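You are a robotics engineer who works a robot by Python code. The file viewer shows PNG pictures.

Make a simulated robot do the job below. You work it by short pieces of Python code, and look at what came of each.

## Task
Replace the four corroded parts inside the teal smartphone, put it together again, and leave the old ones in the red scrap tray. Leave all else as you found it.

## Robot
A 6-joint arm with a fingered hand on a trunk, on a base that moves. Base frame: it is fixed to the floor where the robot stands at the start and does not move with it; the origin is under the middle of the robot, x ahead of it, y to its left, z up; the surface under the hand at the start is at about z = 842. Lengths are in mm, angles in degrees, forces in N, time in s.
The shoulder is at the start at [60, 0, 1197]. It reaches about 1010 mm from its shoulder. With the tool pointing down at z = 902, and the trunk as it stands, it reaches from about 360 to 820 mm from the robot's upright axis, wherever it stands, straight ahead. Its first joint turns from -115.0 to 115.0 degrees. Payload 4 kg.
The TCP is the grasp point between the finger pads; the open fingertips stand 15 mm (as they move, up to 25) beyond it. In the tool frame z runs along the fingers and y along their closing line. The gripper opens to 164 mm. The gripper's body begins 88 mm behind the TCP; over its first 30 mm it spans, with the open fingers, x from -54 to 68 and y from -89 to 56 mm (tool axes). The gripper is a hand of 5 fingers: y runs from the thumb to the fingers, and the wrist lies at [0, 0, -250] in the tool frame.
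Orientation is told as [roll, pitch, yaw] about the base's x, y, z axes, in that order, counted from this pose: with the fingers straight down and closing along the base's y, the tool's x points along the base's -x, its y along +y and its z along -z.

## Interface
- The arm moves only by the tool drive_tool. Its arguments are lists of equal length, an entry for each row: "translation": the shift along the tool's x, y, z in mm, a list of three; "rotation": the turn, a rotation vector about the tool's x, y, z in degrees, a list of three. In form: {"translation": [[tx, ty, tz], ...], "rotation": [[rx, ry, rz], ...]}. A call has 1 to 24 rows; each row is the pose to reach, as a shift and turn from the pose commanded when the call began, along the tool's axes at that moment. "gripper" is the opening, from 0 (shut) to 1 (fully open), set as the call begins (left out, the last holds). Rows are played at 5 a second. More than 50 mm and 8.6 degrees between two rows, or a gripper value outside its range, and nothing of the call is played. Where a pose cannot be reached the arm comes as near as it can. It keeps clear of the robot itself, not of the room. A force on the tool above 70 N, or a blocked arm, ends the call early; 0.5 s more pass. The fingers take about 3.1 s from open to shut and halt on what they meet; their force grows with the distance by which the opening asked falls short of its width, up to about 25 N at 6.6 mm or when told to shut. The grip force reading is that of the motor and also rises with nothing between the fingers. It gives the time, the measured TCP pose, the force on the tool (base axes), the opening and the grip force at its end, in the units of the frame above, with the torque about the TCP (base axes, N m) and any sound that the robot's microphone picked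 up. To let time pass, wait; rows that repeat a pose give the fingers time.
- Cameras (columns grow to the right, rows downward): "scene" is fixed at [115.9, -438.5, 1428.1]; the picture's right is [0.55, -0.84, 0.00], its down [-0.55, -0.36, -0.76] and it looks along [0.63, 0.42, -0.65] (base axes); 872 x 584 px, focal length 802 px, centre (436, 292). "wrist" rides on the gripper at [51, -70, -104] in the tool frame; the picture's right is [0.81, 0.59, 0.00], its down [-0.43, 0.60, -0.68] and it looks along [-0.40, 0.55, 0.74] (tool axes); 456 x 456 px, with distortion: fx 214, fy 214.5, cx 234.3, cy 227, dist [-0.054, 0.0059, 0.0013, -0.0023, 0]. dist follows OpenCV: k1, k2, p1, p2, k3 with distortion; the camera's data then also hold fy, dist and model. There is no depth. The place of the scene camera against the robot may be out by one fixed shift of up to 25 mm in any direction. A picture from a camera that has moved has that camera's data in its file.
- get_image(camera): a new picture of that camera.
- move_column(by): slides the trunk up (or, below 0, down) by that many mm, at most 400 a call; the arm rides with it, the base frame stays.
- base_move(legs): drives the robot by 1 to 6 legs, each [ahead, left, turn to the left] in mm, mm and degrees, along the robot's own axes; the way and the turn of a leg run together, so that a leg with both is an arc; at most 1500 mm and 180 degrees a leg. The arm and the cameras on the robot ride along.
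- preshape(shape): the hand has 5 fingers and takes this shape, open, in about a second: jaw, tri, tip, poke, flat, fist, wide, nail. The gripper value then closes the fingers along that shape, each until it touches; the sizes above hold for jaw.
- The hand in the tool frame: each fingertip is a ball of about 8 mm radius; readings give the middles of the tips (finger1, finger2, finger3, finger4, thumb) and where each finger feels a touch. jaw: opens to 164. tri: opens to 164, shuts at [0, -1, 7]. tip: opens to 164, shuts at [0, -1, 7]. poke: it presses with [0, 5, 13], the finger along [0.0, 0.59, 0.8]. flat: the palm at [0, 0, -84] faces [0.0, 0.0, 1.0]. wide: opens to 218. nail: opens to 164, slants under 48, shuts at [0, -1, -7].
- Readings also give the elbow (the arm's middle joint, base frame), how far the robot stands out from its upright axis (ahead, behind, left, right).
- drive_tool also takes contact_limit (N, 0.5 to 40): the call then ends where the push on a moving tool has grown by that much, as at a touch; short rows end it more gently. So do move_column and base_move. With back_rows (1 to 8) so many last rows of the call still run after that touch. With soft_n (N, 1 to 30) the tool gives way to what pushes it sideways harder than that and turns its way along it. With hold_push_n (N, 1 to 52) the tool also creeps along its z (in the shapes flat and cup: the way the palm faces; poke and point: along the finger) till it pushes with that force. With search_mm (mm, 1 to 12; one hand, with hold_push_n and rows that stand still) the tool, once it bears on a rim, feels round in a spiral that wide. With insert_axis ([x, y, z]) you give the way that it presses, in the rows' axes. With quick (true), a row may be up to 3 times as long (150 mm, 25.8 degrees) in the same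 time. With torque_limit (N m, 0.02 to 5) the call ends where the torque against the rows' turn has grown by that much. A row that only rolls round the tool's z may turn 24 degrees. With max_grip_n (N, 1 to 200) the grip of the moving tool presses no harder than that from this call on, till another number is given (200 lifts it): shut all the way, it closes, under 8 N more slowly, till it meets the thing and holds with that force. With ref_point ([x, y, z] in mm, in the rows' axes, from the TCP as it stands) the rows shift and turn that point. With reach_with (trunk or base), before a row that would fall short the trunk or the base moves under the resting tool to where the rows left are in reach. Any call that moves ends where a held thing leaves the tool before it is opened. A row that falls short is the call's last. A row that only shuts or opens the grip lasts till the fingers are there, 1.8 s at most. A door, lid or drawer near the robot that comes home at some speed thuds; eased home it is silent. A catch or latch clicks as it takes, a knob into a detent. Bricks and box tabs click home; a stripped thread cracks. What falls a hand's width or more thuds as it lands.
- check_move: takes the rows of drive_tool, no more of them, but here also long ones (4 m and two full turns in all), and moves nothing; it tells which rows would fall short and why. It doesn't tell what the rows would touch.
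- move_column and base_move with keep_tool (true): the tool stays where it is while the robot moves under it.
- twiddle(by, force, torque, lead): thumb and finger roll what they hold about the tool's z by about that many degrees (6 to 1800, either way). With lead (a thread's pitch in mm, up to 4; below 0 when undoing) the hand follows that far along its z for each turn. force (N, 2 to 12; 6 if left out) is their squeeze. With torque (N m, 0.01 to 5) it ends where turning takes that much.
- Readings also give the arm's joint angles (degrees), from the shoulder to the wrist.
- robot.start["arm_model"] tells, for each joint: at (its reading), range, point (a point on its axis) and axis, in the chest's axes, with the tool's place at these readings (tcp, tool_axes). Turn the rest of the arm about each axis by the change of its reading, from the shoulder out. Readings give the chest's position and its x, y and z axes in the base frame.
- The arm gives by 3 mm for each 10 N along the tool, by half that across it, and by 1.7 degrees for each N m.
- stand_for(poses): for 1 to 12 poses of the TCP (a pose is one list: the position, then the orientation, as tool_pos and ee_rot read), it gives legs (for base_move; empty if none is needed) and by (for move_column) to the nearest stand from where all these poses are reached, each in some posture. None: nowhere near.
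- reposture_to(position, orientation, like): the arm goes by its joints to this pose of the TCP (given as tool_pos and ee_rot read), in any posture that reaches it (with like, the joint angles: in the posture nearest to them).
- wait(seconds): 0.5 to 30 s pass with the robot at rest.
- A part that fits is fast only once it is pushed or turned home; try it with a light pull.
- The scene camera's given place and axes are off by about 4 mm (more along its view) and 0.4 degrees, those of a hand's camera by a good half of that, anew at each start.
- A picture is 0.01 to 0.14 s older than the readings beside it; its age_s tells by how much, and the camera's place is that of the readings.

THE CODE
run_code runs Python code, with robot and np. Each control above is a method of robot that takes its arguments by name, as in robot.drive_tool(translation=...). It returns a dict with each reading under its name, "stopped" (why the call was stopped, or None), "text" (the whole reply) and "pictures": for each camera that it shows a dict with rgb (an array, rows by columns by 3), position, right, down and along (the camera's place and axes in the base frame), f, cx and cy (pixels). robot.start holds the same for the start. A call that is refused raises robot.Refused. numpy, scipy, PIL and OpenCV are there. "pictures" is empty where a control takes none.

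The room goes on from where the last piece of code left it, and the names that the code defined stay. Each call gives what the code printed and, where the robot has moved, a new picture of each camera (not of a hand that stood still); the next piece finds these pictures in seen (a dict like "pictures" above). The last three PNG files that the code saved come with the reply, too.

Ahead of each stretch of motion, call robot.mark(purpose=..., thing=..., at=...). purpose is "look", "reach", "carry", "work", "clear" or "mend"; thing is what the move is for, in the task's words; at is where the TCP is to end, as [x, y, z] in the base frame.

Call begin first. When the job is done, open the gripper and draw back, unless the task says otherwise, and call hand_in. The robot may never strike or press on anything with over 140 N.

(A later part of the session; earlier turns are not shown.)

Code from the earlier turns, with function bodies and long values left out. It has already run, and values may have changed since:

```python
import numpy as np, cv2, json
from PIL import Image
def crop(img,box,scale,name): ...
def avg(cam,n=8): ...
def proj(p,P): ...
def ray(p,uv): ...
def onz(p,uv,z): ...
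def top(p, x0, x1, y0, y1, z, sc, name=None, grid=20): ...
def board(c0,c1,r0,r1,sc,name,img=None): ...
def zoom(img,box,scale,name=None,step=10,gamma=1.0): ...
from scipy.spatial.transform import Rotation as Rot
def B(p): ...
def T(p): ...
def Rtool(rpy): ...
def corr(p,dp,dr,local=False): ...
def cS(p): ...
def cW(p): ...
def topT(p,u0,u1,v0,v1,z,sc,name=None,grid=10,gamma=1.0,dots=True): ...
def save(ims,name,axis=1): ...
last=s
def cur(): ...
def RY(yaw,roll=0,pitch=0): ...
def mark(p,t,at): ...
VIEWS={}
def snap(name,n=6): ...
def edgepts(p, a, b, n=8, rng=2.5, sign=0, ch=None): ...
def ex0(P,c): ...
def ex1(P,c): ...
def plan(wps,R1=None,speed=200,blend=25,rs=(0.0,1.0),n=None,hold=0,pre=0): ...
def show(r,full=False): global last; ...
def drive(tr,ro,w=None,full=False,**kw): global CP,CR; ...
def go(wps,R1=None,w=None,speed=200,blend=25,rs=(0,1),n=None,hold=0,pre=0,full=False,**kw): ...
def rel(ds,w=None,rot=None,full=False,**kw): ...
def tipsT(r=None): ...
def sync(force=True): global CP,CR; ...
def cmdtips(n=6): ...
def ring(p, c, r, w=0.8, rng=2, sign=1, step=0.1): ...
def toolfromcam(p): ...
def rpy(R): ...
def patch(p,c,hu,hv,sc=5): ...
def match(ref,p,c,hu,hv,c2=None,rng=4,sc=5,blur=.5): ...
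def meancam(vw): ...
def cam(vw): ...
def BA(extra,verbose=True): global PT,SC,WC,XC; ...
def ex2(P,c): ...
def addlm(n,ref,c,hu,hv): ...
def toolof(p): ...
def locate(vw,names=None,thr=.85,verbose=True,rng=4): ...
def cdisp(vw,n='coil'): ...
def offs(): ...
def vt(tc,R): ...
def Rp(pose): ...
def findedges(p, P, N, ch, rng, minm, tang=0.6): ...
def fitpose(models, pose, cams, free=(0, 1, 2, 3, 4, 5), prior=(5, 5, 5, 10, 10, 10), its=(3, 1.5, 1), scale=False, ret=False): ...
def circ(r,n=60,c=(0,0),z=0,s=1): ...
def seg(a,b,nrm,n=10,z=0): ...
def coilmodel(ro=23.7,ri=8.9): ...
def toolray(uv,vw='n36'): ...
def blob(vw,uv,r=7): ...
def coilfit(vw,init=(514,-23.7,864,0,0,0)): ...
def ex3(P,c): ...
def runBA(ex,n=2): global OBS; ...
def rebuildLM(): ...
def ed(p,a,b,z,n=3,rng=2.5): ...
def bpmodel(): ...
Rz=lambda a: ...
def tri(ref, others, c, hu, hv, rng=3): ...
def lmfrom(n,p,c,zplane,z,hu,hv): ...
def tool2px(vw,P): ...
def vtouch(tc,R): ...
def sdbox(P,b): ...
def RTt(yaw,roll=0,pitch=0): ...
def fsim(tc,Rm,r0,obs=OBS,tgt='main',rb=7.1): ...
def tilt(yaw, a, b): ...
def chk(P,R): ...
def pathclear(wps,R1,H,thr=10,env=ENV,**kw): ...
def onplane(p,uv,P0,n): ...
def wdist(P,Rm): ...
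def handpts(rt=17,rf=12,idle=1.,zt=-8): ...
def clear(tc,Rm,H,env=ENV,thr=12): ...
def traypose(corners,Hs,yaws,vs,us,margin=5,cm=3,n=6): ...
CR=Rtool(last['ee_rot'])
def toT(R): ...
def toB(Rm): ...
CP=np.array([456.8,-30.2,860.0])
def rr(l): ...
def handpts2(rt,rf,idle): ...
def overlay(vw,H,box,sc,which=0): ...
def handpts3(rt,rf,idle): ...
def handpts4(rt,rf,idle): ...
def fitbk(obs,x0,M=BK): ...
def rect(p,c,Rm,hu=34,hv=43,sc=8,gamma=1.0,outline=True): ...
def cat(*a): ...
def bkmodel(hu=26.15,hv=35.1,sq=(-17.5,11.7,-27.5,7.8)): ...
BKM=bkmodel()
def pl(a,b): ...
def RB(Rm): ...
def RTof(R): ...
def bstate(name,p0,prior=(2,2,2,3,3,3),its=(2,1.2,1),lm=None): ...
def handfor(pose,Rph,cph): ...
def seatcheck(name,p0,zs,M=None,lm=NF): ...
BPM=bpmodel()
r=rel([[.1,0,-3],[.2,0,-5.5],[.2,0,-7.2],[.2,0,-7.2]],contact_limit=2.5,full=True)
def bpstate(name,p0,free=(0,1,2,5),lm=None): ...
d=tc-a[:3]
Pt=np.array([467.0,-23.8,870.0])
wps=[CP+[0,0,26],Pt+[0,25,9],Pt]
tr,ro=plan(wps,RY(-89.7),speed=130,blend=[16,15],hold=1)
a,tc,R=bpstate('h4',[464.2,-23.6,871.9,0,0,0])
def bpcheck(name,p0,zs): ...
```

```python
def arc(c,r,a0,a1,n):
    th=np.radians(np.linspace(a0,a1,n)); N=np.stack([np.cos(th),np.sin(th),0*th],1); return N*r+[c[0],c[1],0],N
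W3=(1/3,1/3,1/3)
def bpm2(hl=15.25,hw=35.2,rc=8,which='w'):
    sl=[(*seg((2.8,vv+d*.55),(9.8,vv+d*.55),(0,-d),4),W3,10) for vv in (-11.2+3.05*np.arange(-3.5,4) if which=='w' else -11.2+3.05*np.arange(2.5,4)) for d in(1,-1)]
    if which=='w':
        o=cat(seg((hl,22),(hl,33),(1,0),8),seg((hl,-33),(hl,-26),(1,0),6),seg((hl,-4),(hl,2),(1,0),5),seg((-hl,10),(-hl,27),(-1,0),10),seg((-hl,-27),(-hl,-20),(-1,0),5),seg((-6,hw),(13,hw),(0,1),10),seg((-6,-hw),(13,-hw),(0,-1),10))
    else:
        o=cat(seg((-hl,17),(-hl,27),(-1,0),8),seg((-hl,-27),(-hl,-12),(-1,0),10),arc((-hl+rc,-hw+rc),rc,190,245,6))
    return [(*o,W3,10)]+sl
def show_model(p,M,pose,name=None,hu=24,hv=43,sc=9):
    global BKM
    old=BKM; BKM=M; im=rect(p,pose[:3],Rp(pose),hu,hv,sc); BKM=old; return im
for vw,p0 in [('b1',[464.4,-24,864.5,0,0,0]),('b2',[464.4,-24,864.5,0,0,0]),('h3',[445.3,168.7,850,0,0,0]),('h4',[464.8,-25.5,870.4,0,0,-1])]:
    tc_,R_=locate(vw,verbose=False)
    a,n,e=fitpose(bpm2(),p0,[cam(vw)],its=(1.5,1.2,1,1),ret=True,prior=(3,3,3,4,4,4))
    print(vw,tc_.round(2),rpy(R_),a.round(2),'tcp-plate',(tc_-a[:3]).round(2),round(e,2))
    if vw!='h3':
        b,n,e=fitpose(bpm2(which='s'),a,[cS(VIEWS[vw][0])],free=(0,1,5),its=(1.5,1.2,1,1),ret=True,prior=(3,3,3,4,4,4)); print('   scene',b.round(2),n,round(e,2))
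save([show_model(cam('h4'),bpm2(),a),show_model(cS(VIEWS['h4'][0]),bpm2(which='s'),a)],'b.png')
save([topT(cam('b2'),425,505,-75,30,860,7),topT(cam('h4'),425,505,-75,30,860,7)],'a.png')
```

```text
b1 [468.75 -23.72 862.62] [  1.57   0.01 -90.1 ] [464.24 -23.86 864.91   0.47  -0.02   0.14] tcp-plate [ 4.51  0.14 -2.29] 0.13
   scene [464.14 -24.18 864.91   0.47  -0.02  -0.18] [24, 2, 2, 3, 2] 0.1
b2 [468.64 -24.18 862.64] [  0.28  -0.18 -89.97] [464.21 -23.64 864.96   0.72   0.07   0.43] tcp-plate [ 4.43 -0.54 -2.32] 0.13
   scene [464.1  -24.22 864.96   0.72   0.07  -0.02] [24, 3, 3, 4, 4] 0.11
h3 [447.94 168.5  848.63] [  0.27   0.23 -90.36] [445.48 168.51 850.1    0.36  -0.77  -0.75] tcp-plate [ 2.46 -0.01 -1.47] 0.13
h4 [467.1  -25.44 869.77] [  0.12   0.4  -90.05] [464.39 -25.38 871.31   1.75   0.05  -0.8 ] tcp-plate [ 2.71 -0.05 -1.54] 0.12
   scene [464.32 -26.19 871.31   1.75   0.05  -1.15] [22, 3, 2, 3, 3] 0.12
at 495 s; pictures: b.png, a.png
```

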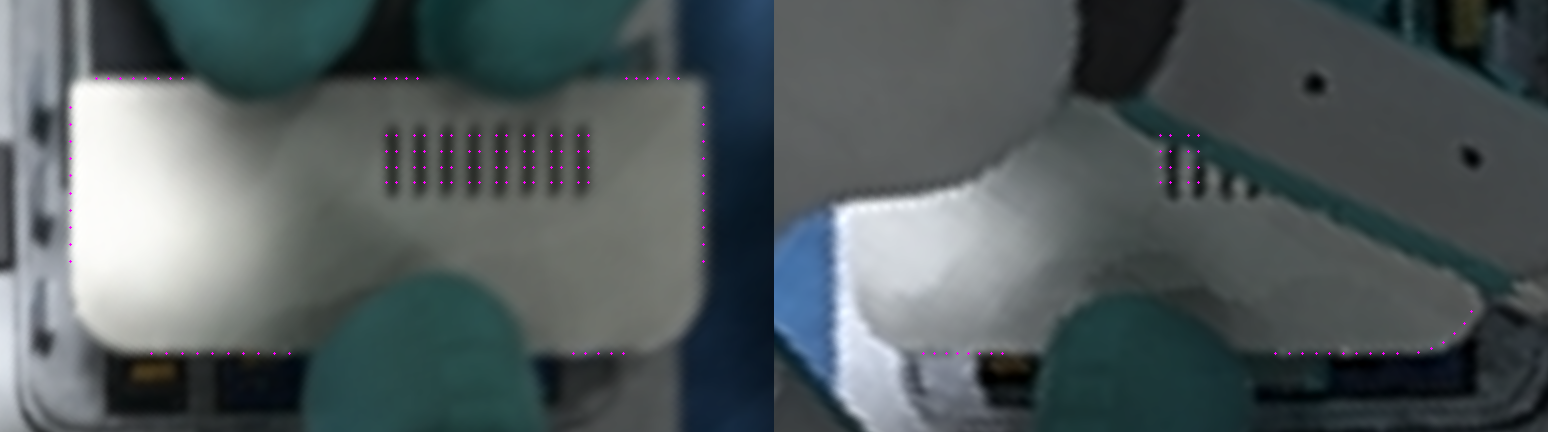

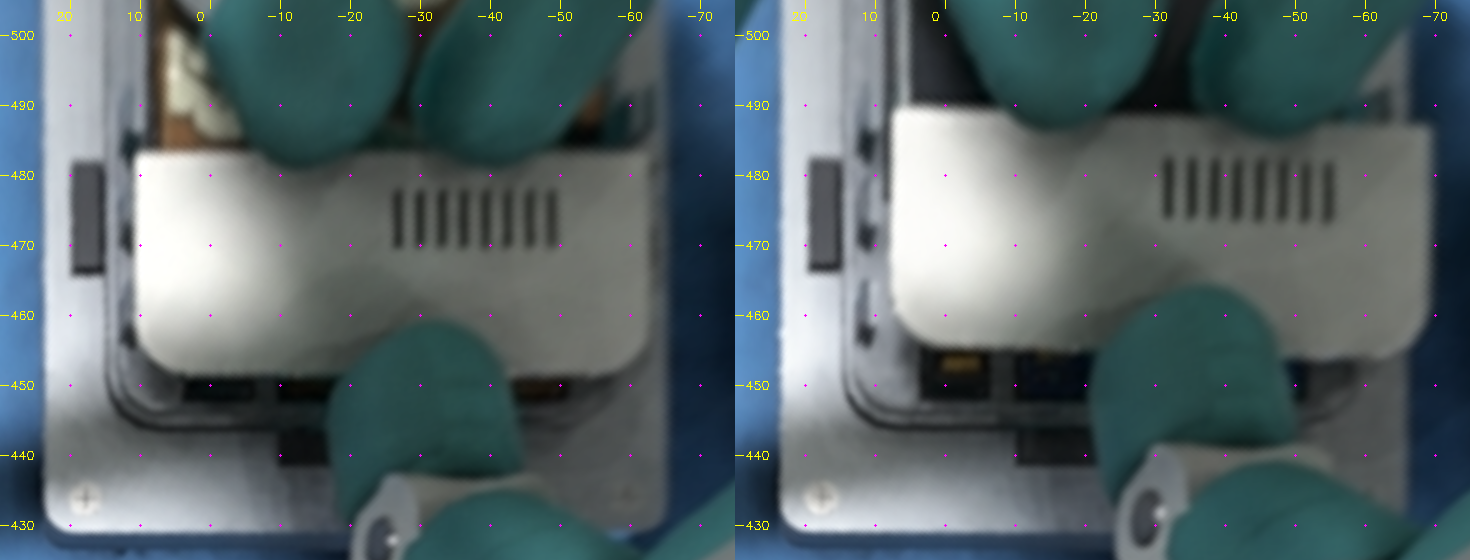

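```python
mark('carry','bottom plate',CP+[-.2,1.85,-3.3])
rel([[-.1,1.1,-1],[-.2,1.85,-2.4],[-.2,1.85,-3.3],[-.2,1.85,-3.3]],rot=[[-.5,0,.6]]+[[-.9,0,1.05]]*3,full=True)
def bp3(vw,p0,new=True):
    if new: snap(vw,5)
    tc_,R_=locate(vw,verbose=False)
    a,n,e=fitpose(bpm2(),p0,[cam(vw)],its=(2,1.2,1,1),ret=True,prior=(3,3,3,4,4,4))
    b,n,e2=fitpose(bpm2(which='s'),a,[cS(VIEWS[vw][0])],free=(0,1,5),its=(1.5,1.2,1,1),ret=True,prior=(3,3,3,4,4,4))
    print(vw,tc_.round(2),rpy(R_),'wrist-ref',(a-[464.22,-23.75,864.93,.6,0,.28]).round(2),'scene-ref',(b[[0,1,5]]-[464.12,-24.2,-.1]).round(2),'tcp-plate',(tc_-a[:3]).round(2),round(e,2),offs(),rr(last))
    save([show_model(cam(vw),bpm2(),a),show_model(cS(VIEWS[vw][0]),bpm2(which='s'),a)],'b.png')
    return a,tc_,R_
a,tc,R=bp3('h5',[464.2,-23.7,868,.8,0,.2])
```

```text
t 495.8 T [465.94 -23.67 867.2 ] cmd [466.8  -21.95 866.7 ] rot -0.1 -0.8 -88.95 F [ 1.4  0.5 -0.2] M [ 0.03 -0.03  0.01] w 26.6 g 3.3 stop None
    touch [None, [477.9, -9.9, 868.2], [477.9, -36.7, 867.5], None, [448.1, -24.4, 868.1]]
    tips [[102.1, -33.5, -1.1], [12.3, 16.5, -8.6], [-12.0, 16.5, -7.9], [-105.5, -34.0, -3.5], [0.6, -22.3, -7.3]] touch [None, [13.5, 12.2, -1.2], [-13.2, 11.7, -0.1], None, [-0.4, -17.9, -0.9]] joints [24.5, 32.1, 0.0, 125.5, -2.0, 22.3, -4.8]
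h5 [466.62 -23.33 866.89] [ -0.2   -0.82 -89.06] wrist-ref [-0.68  0.4   3.51 -0.98 -0.93 -0.22] scene-ref [-0.64  0.02 -0.02] tcp-plate [ 3.08  0.02 -1.55] 0.12 [None, [1.2, -4.3, 7.4], [-1.2, -4.8, 7.8], None, [-1.0, 4.4, 6.4]] ([107, 21, 20, 111, 22], [-1, -9, -8, -4, -7])
at 496 s; pictures: scene, wrist, b.png
```

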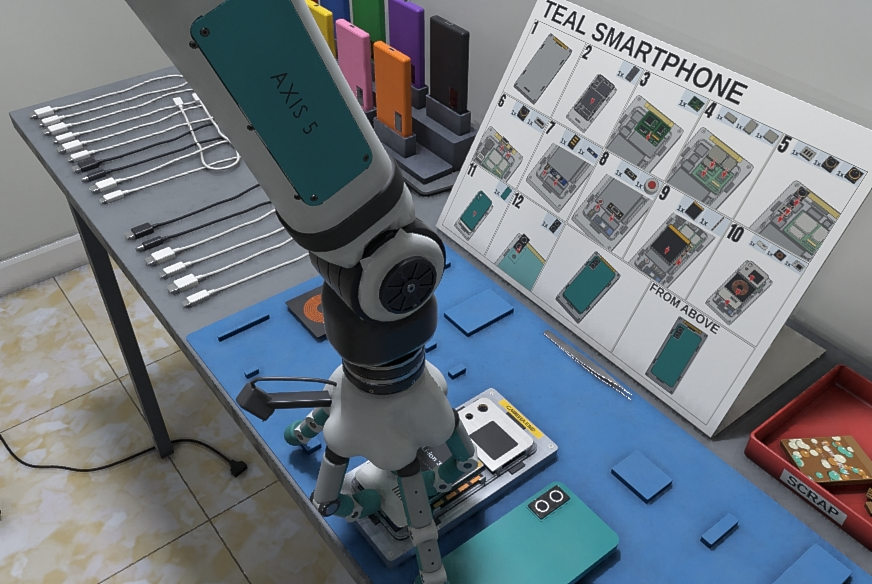

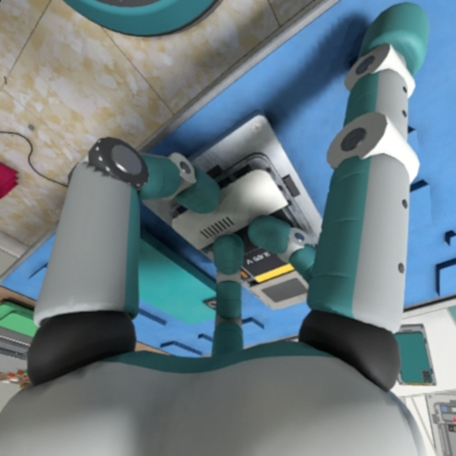

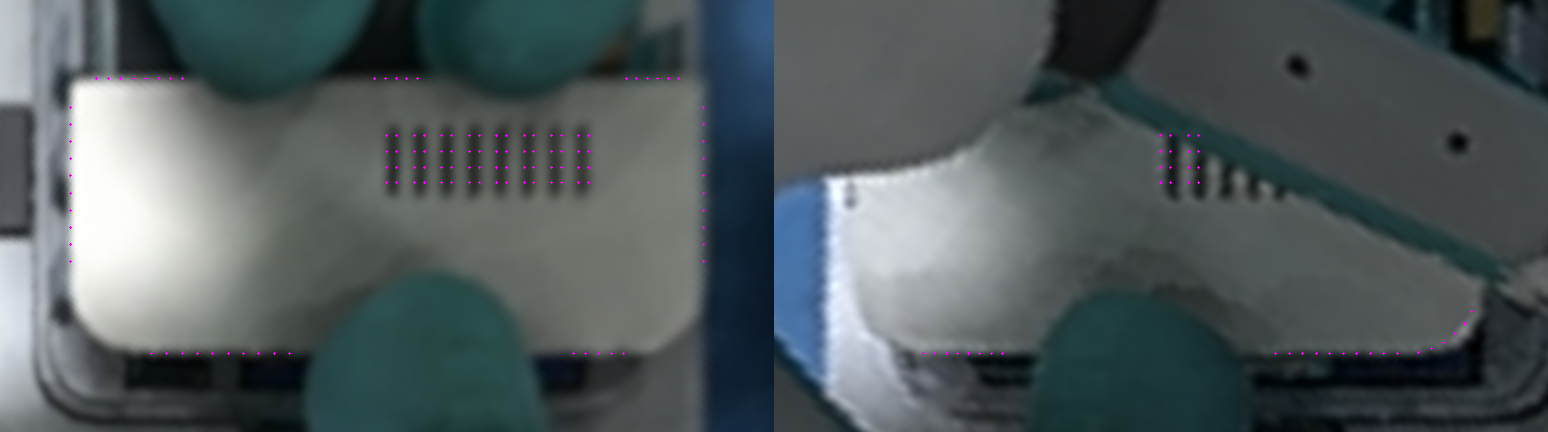

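```python
mark('work','bottom plate',CP+[.6,-.15,-4.6])
rel([[.5,-.15,-1],[.6,-.15,-2],[.6,-.15,-3],[.6,-.15,-3.9],[.6,-.15,-4.6],[.6,-.15,-4.6]],rot=[[.3,.2,0]]+[[.4,.3,0]]*5,contact_limit=6,full=True)
a,tc,R=bp3('h6',[464.2,-23.7,865.5,.6,0,.2])
```

```text
t 497.1 T [467.14 -23.47 862.7 ] cmd [467.4 -22.1 862.1] rot -0.4 -0.2 -88.95 F [-0.8 -0.1  2.3] M [-0.    0.07  0.  ] w 27.2 g 3.6 stop None
    {'heard': 'snap'}
    touch [None, [478.7, -9.6, 863.6], [479.1, -36.8, 863.8], None, [449.0, -23.7, 863.7]]
    tips [[102.1, -33.5, -1.1], [12.3, 16.5, -8.6], [-12.0, 16.5, -7.9], [-105.5, -34.0, -3.5], [-0.4, -21.6, -8.0]] touch [None, [13.7, 11.8, -1.0], [-13.5, 11.7, -1.1], None, [0.1, -18.1, -0.9]] joints [25.0, 32.9, 0.0, 125.0, -0.3, 22.4, -6.8]
h6 [467.28 -23.7  863.08] [ -0.29  -0.21 -88.99] wrist-ref [ 0.07 -0.11 -0.31 -0.08 -0.35 -0.1 ] scene-ref [0.13 0.15 0.06] tcp-plate [ 2.99  0.16 -1.54] 0.13 [None, [1.4, -4.7, 7.6], [-1.5, -4.8, 6.8], None, [0.5, 3.5, 7.1]] ([107, 21, 20, 111, 22], [-1, -9, -8, -4, -8])
at 497 s; pictures: scene, wrist, b.png
```

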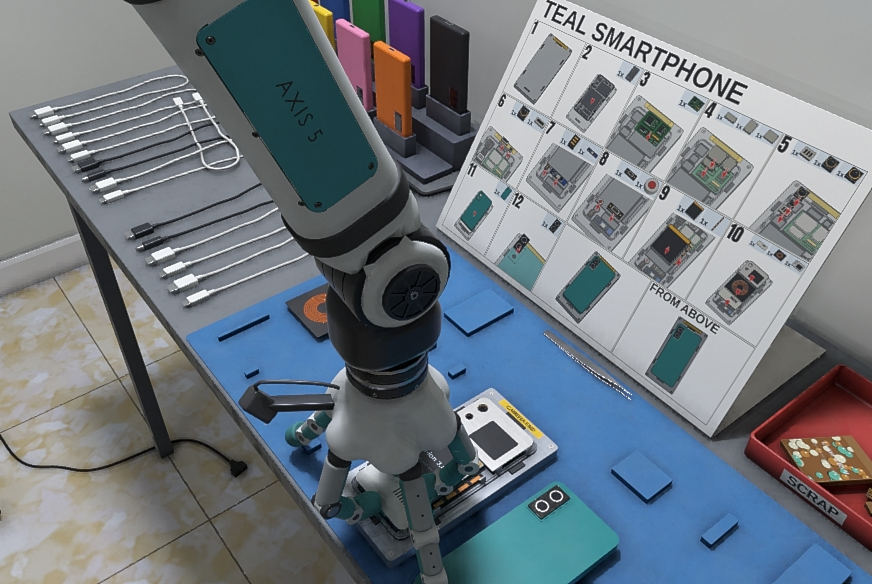

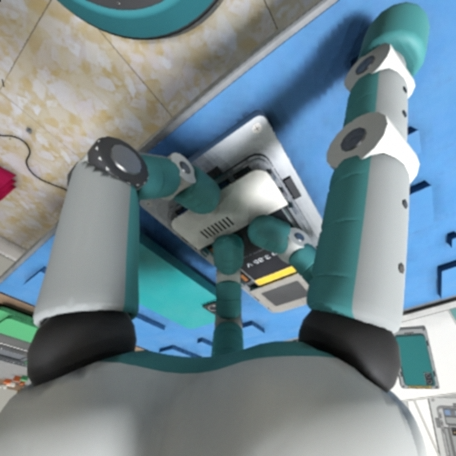

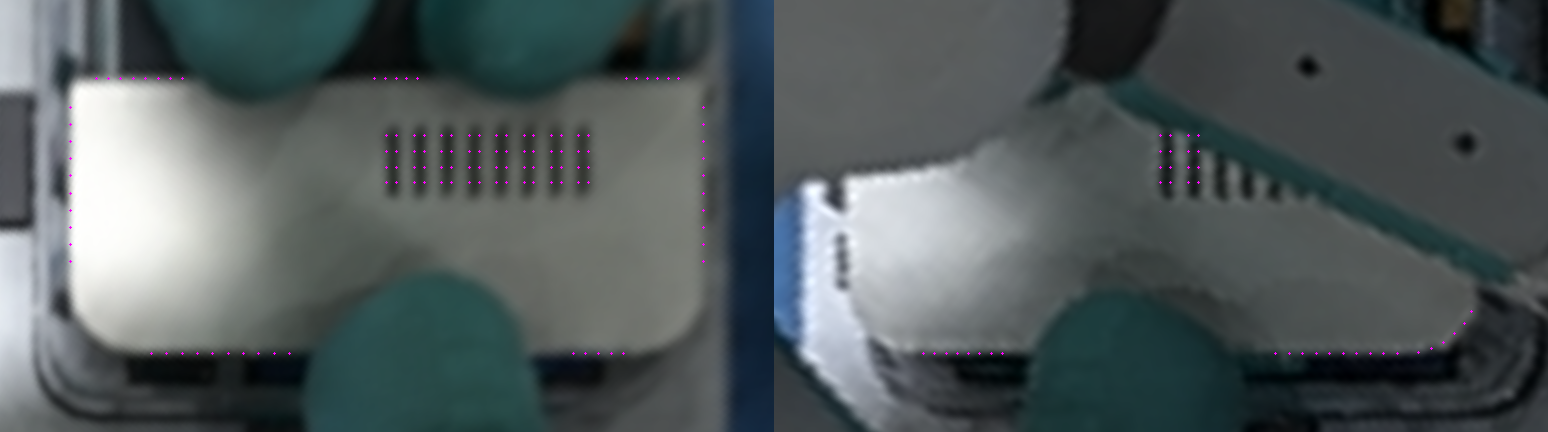

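```python
print([(k,v[2]['time']) for k,v in VIEWS.items() if v[2]['time']<142])
def coilM(hu=30.75,hv=34.7,outline=True,ch=(1,0,-1),zr=0.0):
    o=cat(seg((-hu,-hv+3),(-hu,hv-3),(-1,0),24),seg((hu,-hv+3),(hu,hv-3),(1,0),24),seg((-hu+3,hv),(hu-3,hv),(0,1),20),seg((-hu+3,-hv),(hu-3,-hv),(0,-1),20))
    m=[(*circ(23.7,60,z=zr),(1,0,-1),15),(*circ(8.9,30,z=zr,s=-1),(1,0,-1),15)]
    return m+([(*o,ch,10)] if outline else [])
CM=coilM()
S0=cS(VIEWS['h0'][0])
pc,n,e=fitpose(CM,[553,225.5,849.3,0,0,0],[S0],free=(0,1,5),its=(2,1.2,1),ret=True); print(pc.round(2),n,e)
print(fitpose(CM[:2],pc,[S0],free=(0,1),its=(2,1.2,1)).round(2),fitpose(CM[2:],pc,[S0],free=(0,1,5),its=(2,1.2,1)).round(2))
Image.fromarray(topT(S0,470,640,90,380,845,4,gamma=.8)).save('a.png')
Image.fromarray(show_model(S0,CM,pc,hu=38,hv=43)).save('b.png')
```

```text
[('0', 0.0), ('1', 3.1), ('2', 7.8), ('cover_grip', 26.6), ('cover_up', 28.4), ('cover_over', 31.0), ('cover_down', 33.1), ('cover_set', 35.2), ('coil_over', 38.8), ('coil_pre', 43.4), ('coil_a', 45.0), ('coil_b', 46.9), ('coil_c', 48.3), ('coil_d', 49.2), ('coil_e', 50.9), ('coil_f', 52.0), ('coil_g', 53.3), ('coil_h', 56.0), ('coil_pad', 57.1), ('coil_drop', 57.1), ('c2a', 64.9), ('c2b', 69.7), ('c2c', 70.8), ('c2d', 72.7), ('n62', 79.4), ('n54', 80.7), ('n46', 81.7), ('n36', 82.6), ('c3a', 87.7), ('c3b', 95.4), ('c3c', 104.7), ('c3d', 111.8), ('c3e', 123.1), ('c3f', 130.0), ('c3g', 131.8), ('c3h', 133.2), ('c3i', 134.7), ('c3j', 139.7), ('c3k', 141.3)]
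[553.17 226.05 849.3    0.     0.    -0.4 ] [60, 30, 48] 0.07739748813157724
[553.2  226.03 849.3    0.     0.    -0.4 ] [553.05 226.18 849.3    0.     0.    -0.4 ]
at 497 s; pictures: a.png, b.png
```

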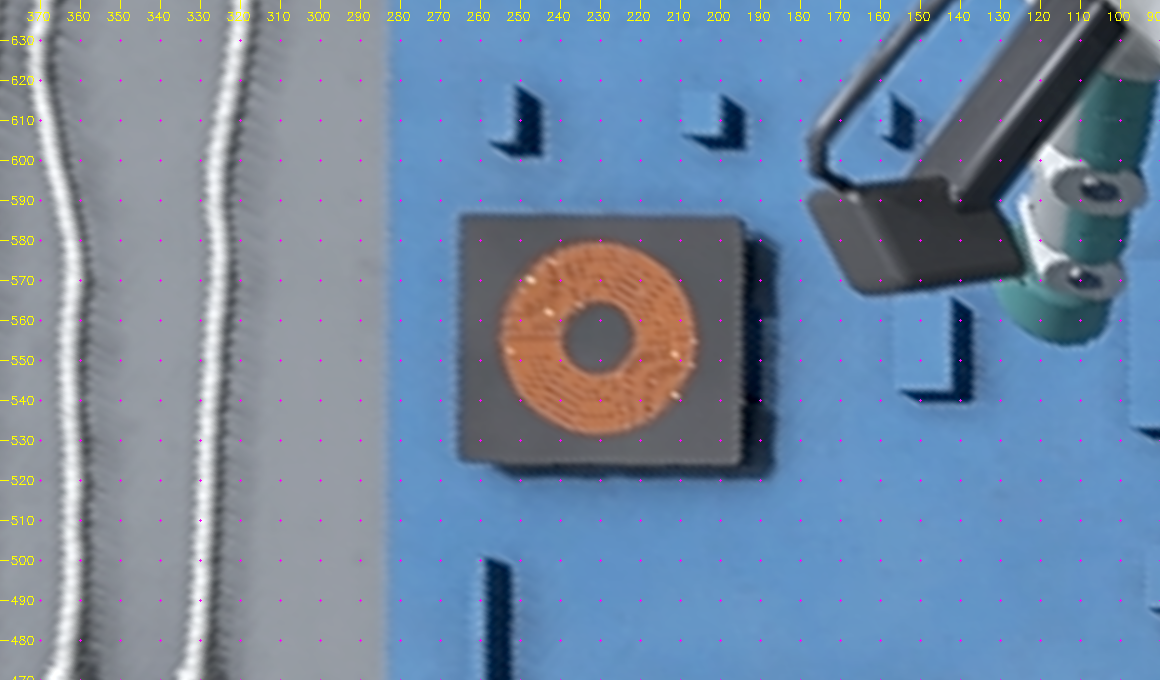

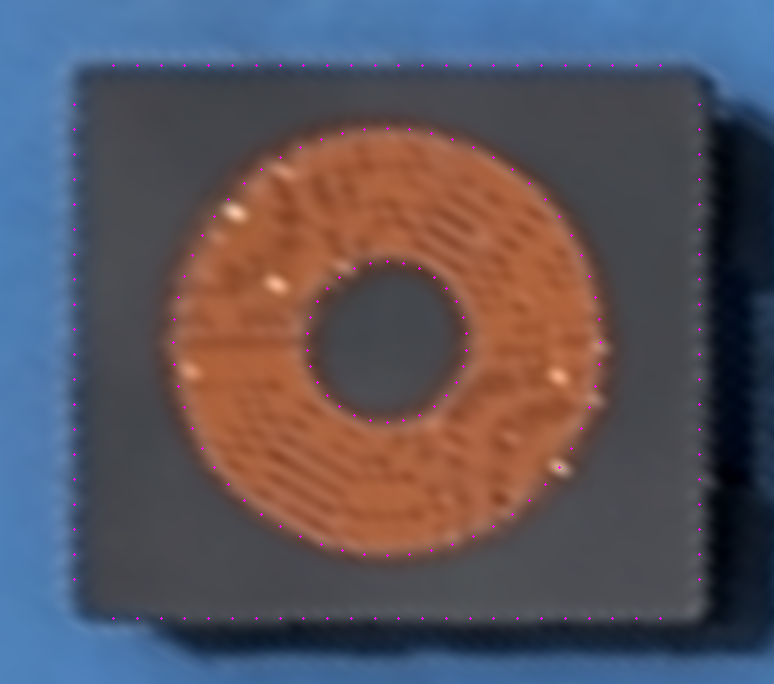

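```python
for vw in ['cover_over','cover_down','cover_set','coil_over','coil_pre']:
    s_=cS(VIEWS[vw][0])
    b,n,e=fitpose(CM[:2],[511.9,-24.1,864.3,0,0,0],[s_],free=(0,1),its=(2,1.2,1),ret=True)
    print(vw,'scene',b.round(2),n,round(e,2))
    if vw.startswith('coil'):
        tc_,R_=locate(vw,verbose=False)
        a,n,e=fitpose(CM[:2],[511.9,-24.1,864.3,0,0,0],[cam(vw)],free=(0,1),its=(2,1.2,1),ret=True)
        a2=fitpose(CM[:2],[511.9,-24.1,864.3,0,0,0],[cam(vw),s_],free=(0,1,2),its=(2,1.2,1))
        print('   wrist',tc_.round(1),a.round(2),n,round(e,2),a2.round(2))
save([topT(cS(VIEWS['cover_set'][0]),465,560,-72,24,864.3,8,gamma=.7),topT(cam('coil_over'),465,560,-72,24,864.3,8,gamma=.7)],'a.png')
```

```text
cover_over scene [512.13 -23.65 864.3    0.     0.     0.  ] [42, 25] 0.1
cover_down scene [512.15 -23.66 864.3    0.     0.     0.  ] [45, 30] 0.1
cover_set scene [512.15 -23.62 864.3    0.     0.     0.  ] [37, 28] 0.09
coil_over scene [512.12 -23.78 864.3    0.     0.     0.  ] [58, 30] 0.1
   wrist [519.1 -19.6 905.2] [512.05 -23.64 864.3    0.     0.     0.  ] [60, 30] 0.16 [511.9  -23.94 864.87   0.     0.     0.  ]
coil_pre scene [512.18 -23.85 864.3    0.     0.     0.  ] [47, 16] 0.1
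   wrist [513.   -4.8 868.9] [512.42 -23.79 864.3    0.     0.     0.  ] [60, 30] 0.34 [511.91 -24.19 865.42   0.     0.     0.  ]
at 497 s; pictures: a.png
```

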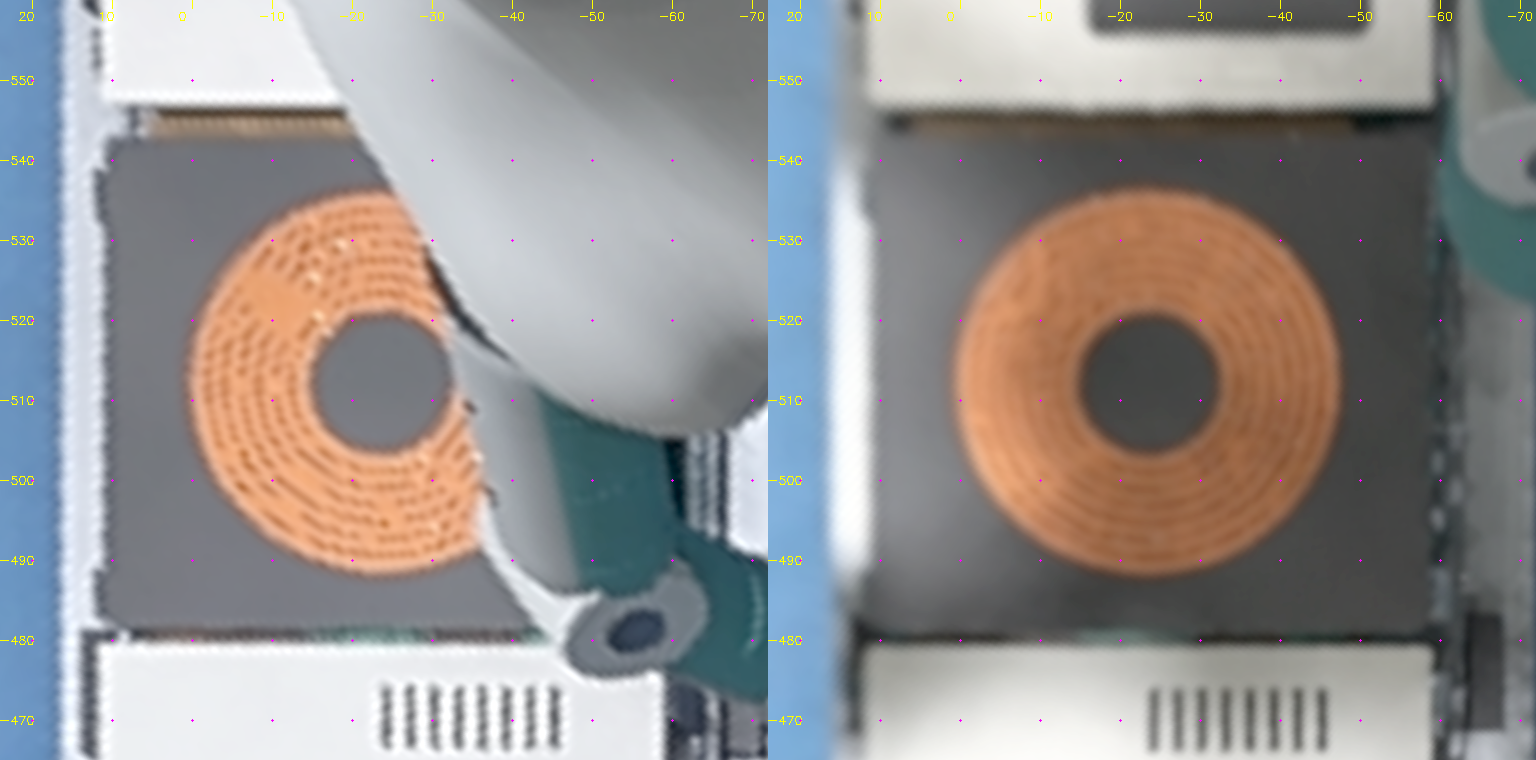

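```python
mark('clear','bottom plate',CP+[0,0,14])
rel([[.2,0,.4],[.3,0,.9],[.4,0,5],[1,2,14]],w=39,max_grip_n=12,full=True)
snap('h7',3)
Pt=np.array([pc[0]+5.2,pc[1],864.0]); mark('reach','coil',Pt)
go([CP+[12,35,14],Pt+[-8,-22,18],Pt],RY(-90.3),w=60.3,speed=200,hold=1,full=True)
def cstate(name,p0,free=(0,1,2,3,4,5),lm=None,M=None,both=False):
    S,W=snap(name,5); tc,R=locate(name,lm,verbose=False); M=M or CM
    a,n,e=fitpose(M,p0,[cam(name)],free=free,its=(2.5,1.2,1,1),ret=True,prior=(3,3,3,2,2,3))
    Rm=RTof(R)
    print('tcp',tc.round(2),rpy(R),'coil',a.round(2),n,round(e,2),'tcp in coil',((tc-a[:3])@Rp(a)).round(2),'rot',Rot.from_matrix(Rp(a).T@Rm@np.array([[0,1,0],[1,0,0],[0,0,-1]]).T).as_rotvec(degrees=True).round(2))
    print('tips',((vt(tc,R)-a[:3])@Rp(a)).round(1)[[1,2,4]].tolist(),offs(),rr(last))
    save([show_model(cam(name),M,a,hu=42,hv=43,sc=8),show_model(S,M,a,hu=42,hv=43,sc=8)],'b.png')
    return a,tc,R
a,tc,R=cstate('k0',pc); locate('k0')
a_,tc_,R_=None,None,None
q,n,e=fitpose(bpm2(),[464.2,-23.7,864.9,.6,0,.2],[cam('h7')],its=(2,1.2,1,1),ret=True,prior=(3,3,3,4,4,4)); print('bp',q.round(2))
```

```text
t 499.2 T [466.96 -20.79 876.1 ] cmd [468.4 -20.1 876.1] rot -0.3 -0.2 -88.95 F [ 0.6  0.8 -0.2] M [ 0.01  0.   -0.03] w 39.3 g 0.1 stop None
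    tips [[109.1, -34.7, -6.9], [16.0, 21.0, -7.8], [-16.0, 21.9, -8.5], [-109.4, -35.6, -6.9], [0.7, -27.7, -8.8]] touch None joints [24.6, 30.9, 0.0, 125.4, -0.3, 23.8, -6.5]
t 501.8 T [557.23 223.78 865.2 ] cmd [558.37 226.05 864.  ] rot 0.3 0.1 -89.95 F [ 0.3 -0.5 -0.2] M [ 0.   -0.01 -0.02] w 60.6 g 0.0 stop None
    tips [[109.1, -34.7, -6.9], [21.7, 31.3, 0.0], [-22.5, 31.1, -0.5], [-112.4, -37.0, -11.0], [-0.6, -38.5, -0.9]] touch None joints [-3.3, 44.1, 0.0, 100.7, -0.1, 34.8, 22.3]
tcp [557.01 224.43 865.63] [  0.27   0.01 -89.92] coil [551.15 224.94 851.38   0.5    0.22  -0.37] [55, 30, 57] 0.14 tcp in coil [ 5.81 -0.35 14.28] rot [-0.48 -0.49  0.45]
tips [[37.0, 21.6, 14.4], [37.0, -22.6, 15.3], [-32.7, -1.2, 14.8]] [None, None, None, None, None] ([114, 38, 38, 118, 39], [-7, 0, 0, -11, -1])
k0 tool [557.01 224.43 865.63] [  0.27   0.01 -89.92] corr [0. 0. 0. 0. 0. 0.] []
bp [462.95 -23.32 864.34   0.49  -0.49   0.22]
at 502 s; pictures: scene, wrist, b.png
```

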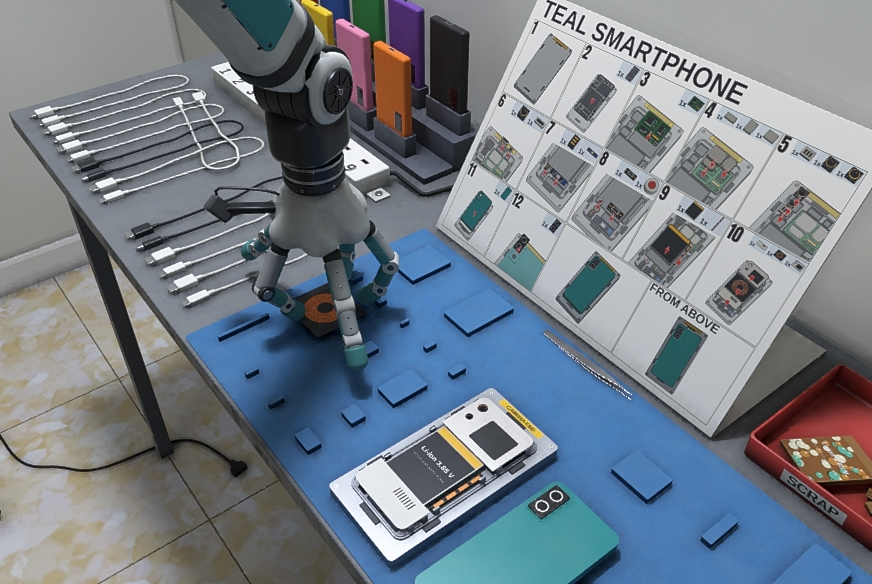

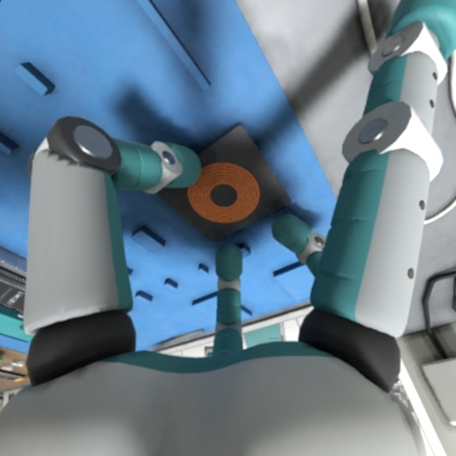

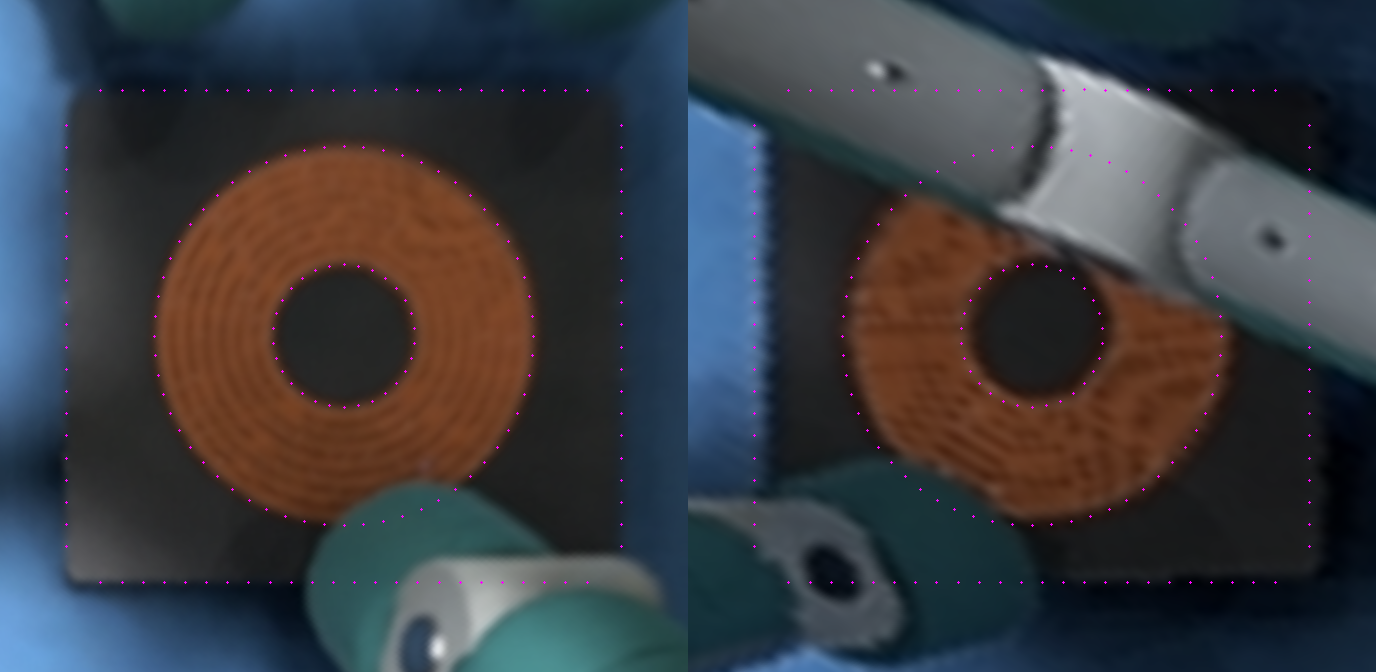

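```python
mark('reach','coil',CP+[-.3,.3,-8.5])
rel([[-.2,.2,-3],[-.3,.3,-5.8],[-.3,.3,-7.6],[-.3,.3,-8.5],[-.3,.3,-8.5]],rot=[[0,.2,-.15]]+[[.1,.5,-.35]]*4,contact_limit=3,full=True)
a,tc,R=cstate('k1',a)
```

```text
t 503.4 T [557.85 225.05 856.6 ] cmd [557.83 225.06 856.93] rot -0.2 0.2 -90.45 F [ 0.1 -0.1 -1.1] M [-0.03  0.01 -0.03] w 59.8 g 0.0 stop stopped in row 5: the force on the tool changed by as much as was asked; the commanded pose now lies on the row's line, as far along as the tool got
    {'stopped in row 5': "the force on the tool changed by as much as was asked; the commanded pose now lies on the row's line, as far along as the tool got"}
    tips [[109.1, -34.7, -6.9], [21.7, 31.3, 0.0], [-22.2, 31.1, 0.1], [-112.4, -37.0, -11.0], [0.1, -38.3, 0.1]] touch None joints [-3.2, 45.2, 0.0, 100.0, 0.5, 34.8, 22.3]
tcp [556.84 225.85 856.85] [ -0.21   0.29 -90.44] coil [551.26 225.3  849.81   0.12  -0.53  -0.13] [60, 30, 52] 0.17 tcp in coil [5.65 0.58 6.98] rot [ 0.17  0.74 -0.31]
tips [[37.1, 22.1, 6.6], [36.7, -21.8, 6.4], [-32.7, 0.8, 7.4]] [None, None, None, None, None] ([114, 38, 38, 118, 38], [-7, 0, 0, -11, 0])
at 503 s; pictures: scene, wrist, b.png
```

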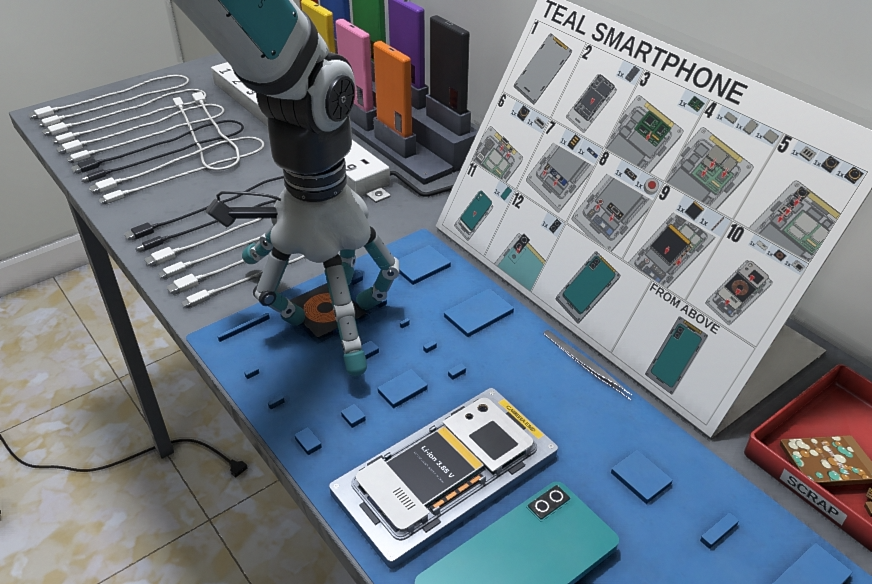

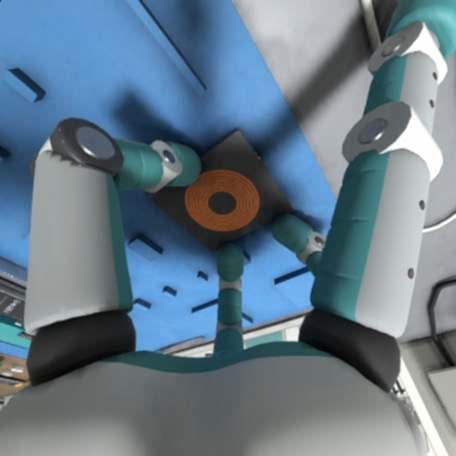

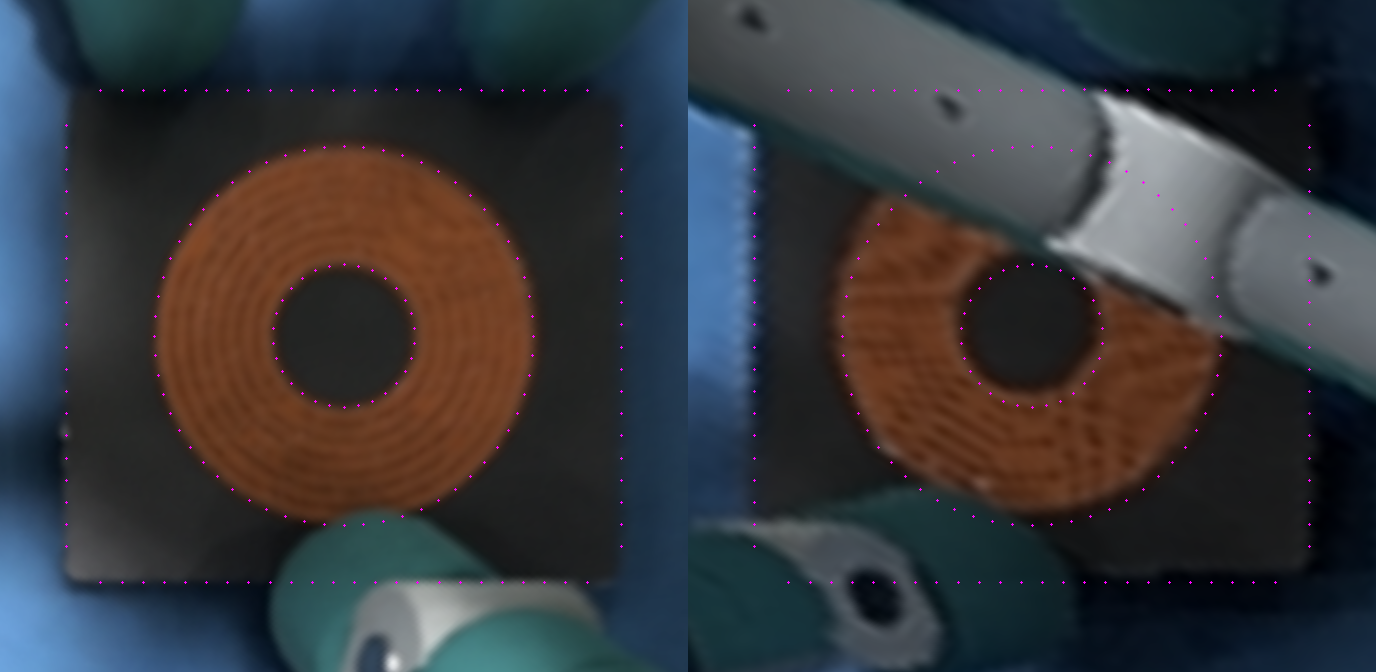

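```python
mark('reach','coil',CP+[-.5,-.2,-4.0])
rel([[-.4,-.2,-1],[-.5,-.2,-2],[-.5,-.2,-2.8],[-.5,-.2,-3.5],[-.5,-.2,-4.0],[-.5,-.2,-4.0],[-.5,-.2,-4.0]],contact_limit=7,full=True)
a,tc,R=cstate('k2',a)
```

```text
t 504.9 T [556.77 225.74 855.5 ] cmd [557.33 224.86 852.93] rot -0.3 0.2 -90.45 F [-0.2 -0.5  6.2] M [-0.03  0.06  0.02] w 60.1 g 0.1 stop None
    {'mean force': [-0.35, 0.07, 4.37]}
    touch [None, [583.4, 247.2, 848.9], [582.7, 201.9, 849.7], None, [521.1, 226.5, 849.6]]
    tips [[109.1, -34.7, -6.9], [21.7, 31.3, 0.0], [-22.5, 31.5, -0.1], [-112.4, -37.0, -11.0], [0.1, -38.3, 0.1]] touch [None, [21.6, 26.5, 6.5], [-23.7, 26.1, 5.6], None, [0.5, -35.6, 6.1]] joints [-3.2, 45.5, 0.0, 100.0, 0.6, 34.6, 22.1]
tcp [557.12 225.61 855.29] [ -0.26   0.29 -90.41] coil [552.01 225.51 850.07   0.08  -0.23  -0.24] [60, 30, 54] 0.16 tcp in coil [5.13 0.13 5.2 ] rot [ 0.21  0.49 -0.17]
tips [[36.5, 21.8, 5.1], [36.6, -22.4, 4.9], [-33.2, 0.4, 5.5]] [None, [-0.1, -4.8, 6.5], [-1.2, -5.4, 5.7], None, [0.4, 2.7, 6.0]] ([114, 38, 39, 118, 38], [-7, 0, 0, -11, 0])
at 505 s; pictures: scene, wrist, b.png
```

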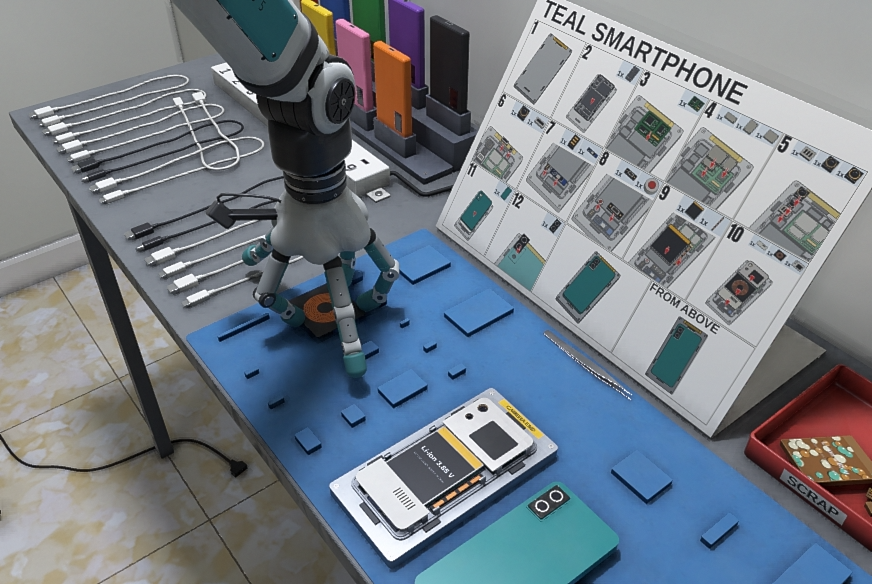

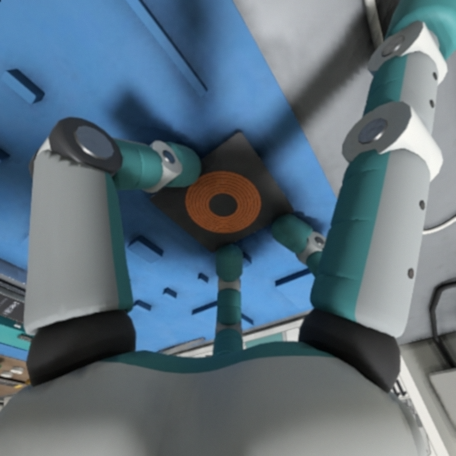

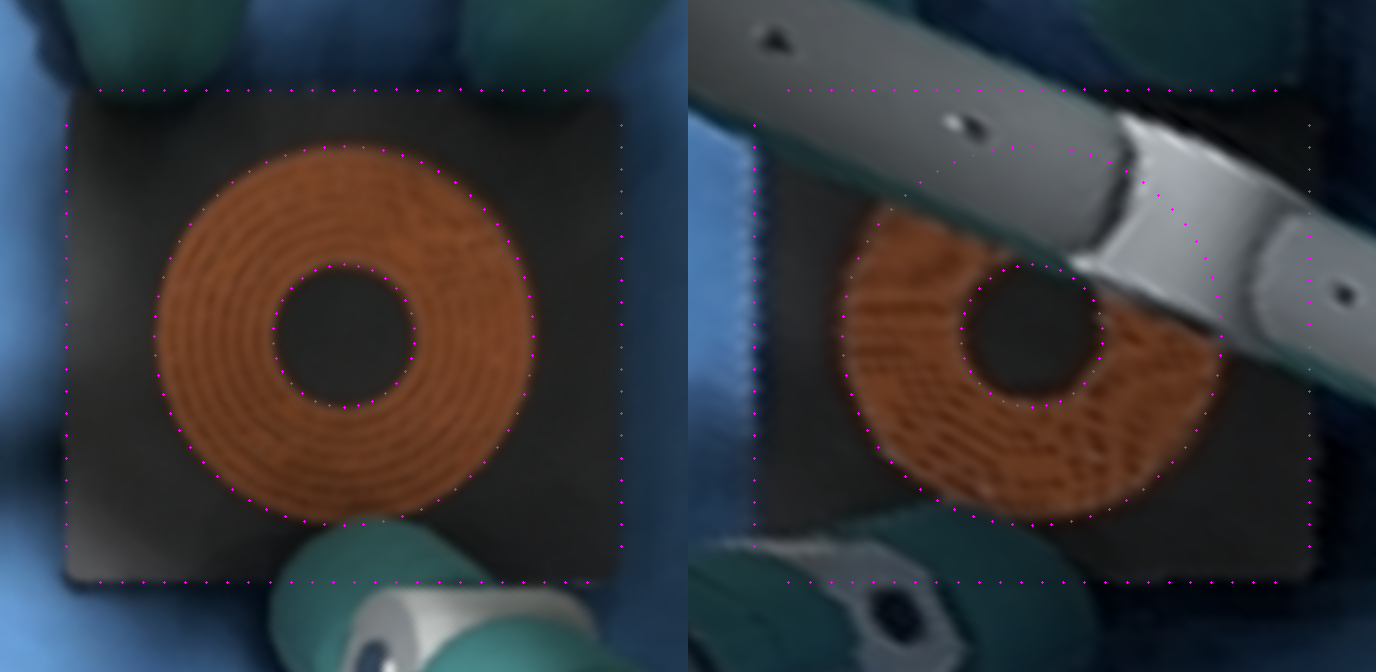

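```python
mark('reach','coil',CP+[0,0,-1.6])
rel([[0,0,-.6],[0,0,-1.2],[0,0,-1.5],[0,0,-1.6],[0,0,-1.6]],w=49,max_grip_n=4.2,full=True)
a,tc,R=cstate('k3',a)
```

```text
t 506.1 T [557.28 225.49 855.1 ] cmd [557.33 224.86 851.33] rot -0.2 0.2 -90.55 F [-1.2  0.7  6. ] M [-0.    0.04  0.  ] w 58.5 g 5.0 stop None
    touch [None, [583.2, 246.4, 848.8], [582.7, 204.3, 850.3], None, [521.1, 227.4, 848.9]]
    tips [[104.3, -33.9, -4.3], [21.1, 30.6, -1.2], [-20.8, 29.9, -0.8], [-102.5, -33.0, -2.1], [-0.1, -36.1, -1.9]] touch [None, [21.1, 25.7, 6.3], [-21.0, 25.6, 4.6], None, [1.5, -36.2, 6.3]] joints [-3.1, 45.6, 0.0, 99.9, 0.6, 34.6, 22.1]
tcp [557.54 225.18 855.29] [ -0.23   0.27 -90.45] coil [552.27 225.18 850.34   0.08  -0.03  -0.21] [56, 30, 52] 0.15 tcp in coil [5.27 0.03 4.94] rot [ 0.19  0.27 -0.24]
tips [[36.0, 21.0, 6.1], [35.1, -20.9, 5.6], [-30.9, 0.1, 7.0]] [None, [0.0, -4.9, 7.5], [-0.2, -4.3, 5.4], None, [1.6, -0.1, 8.2]] ([110, 37, 36, 108, 36], [-4, -1, -1, -2, -2])
at 506 s; pictures: scene, wrist, b.png
```

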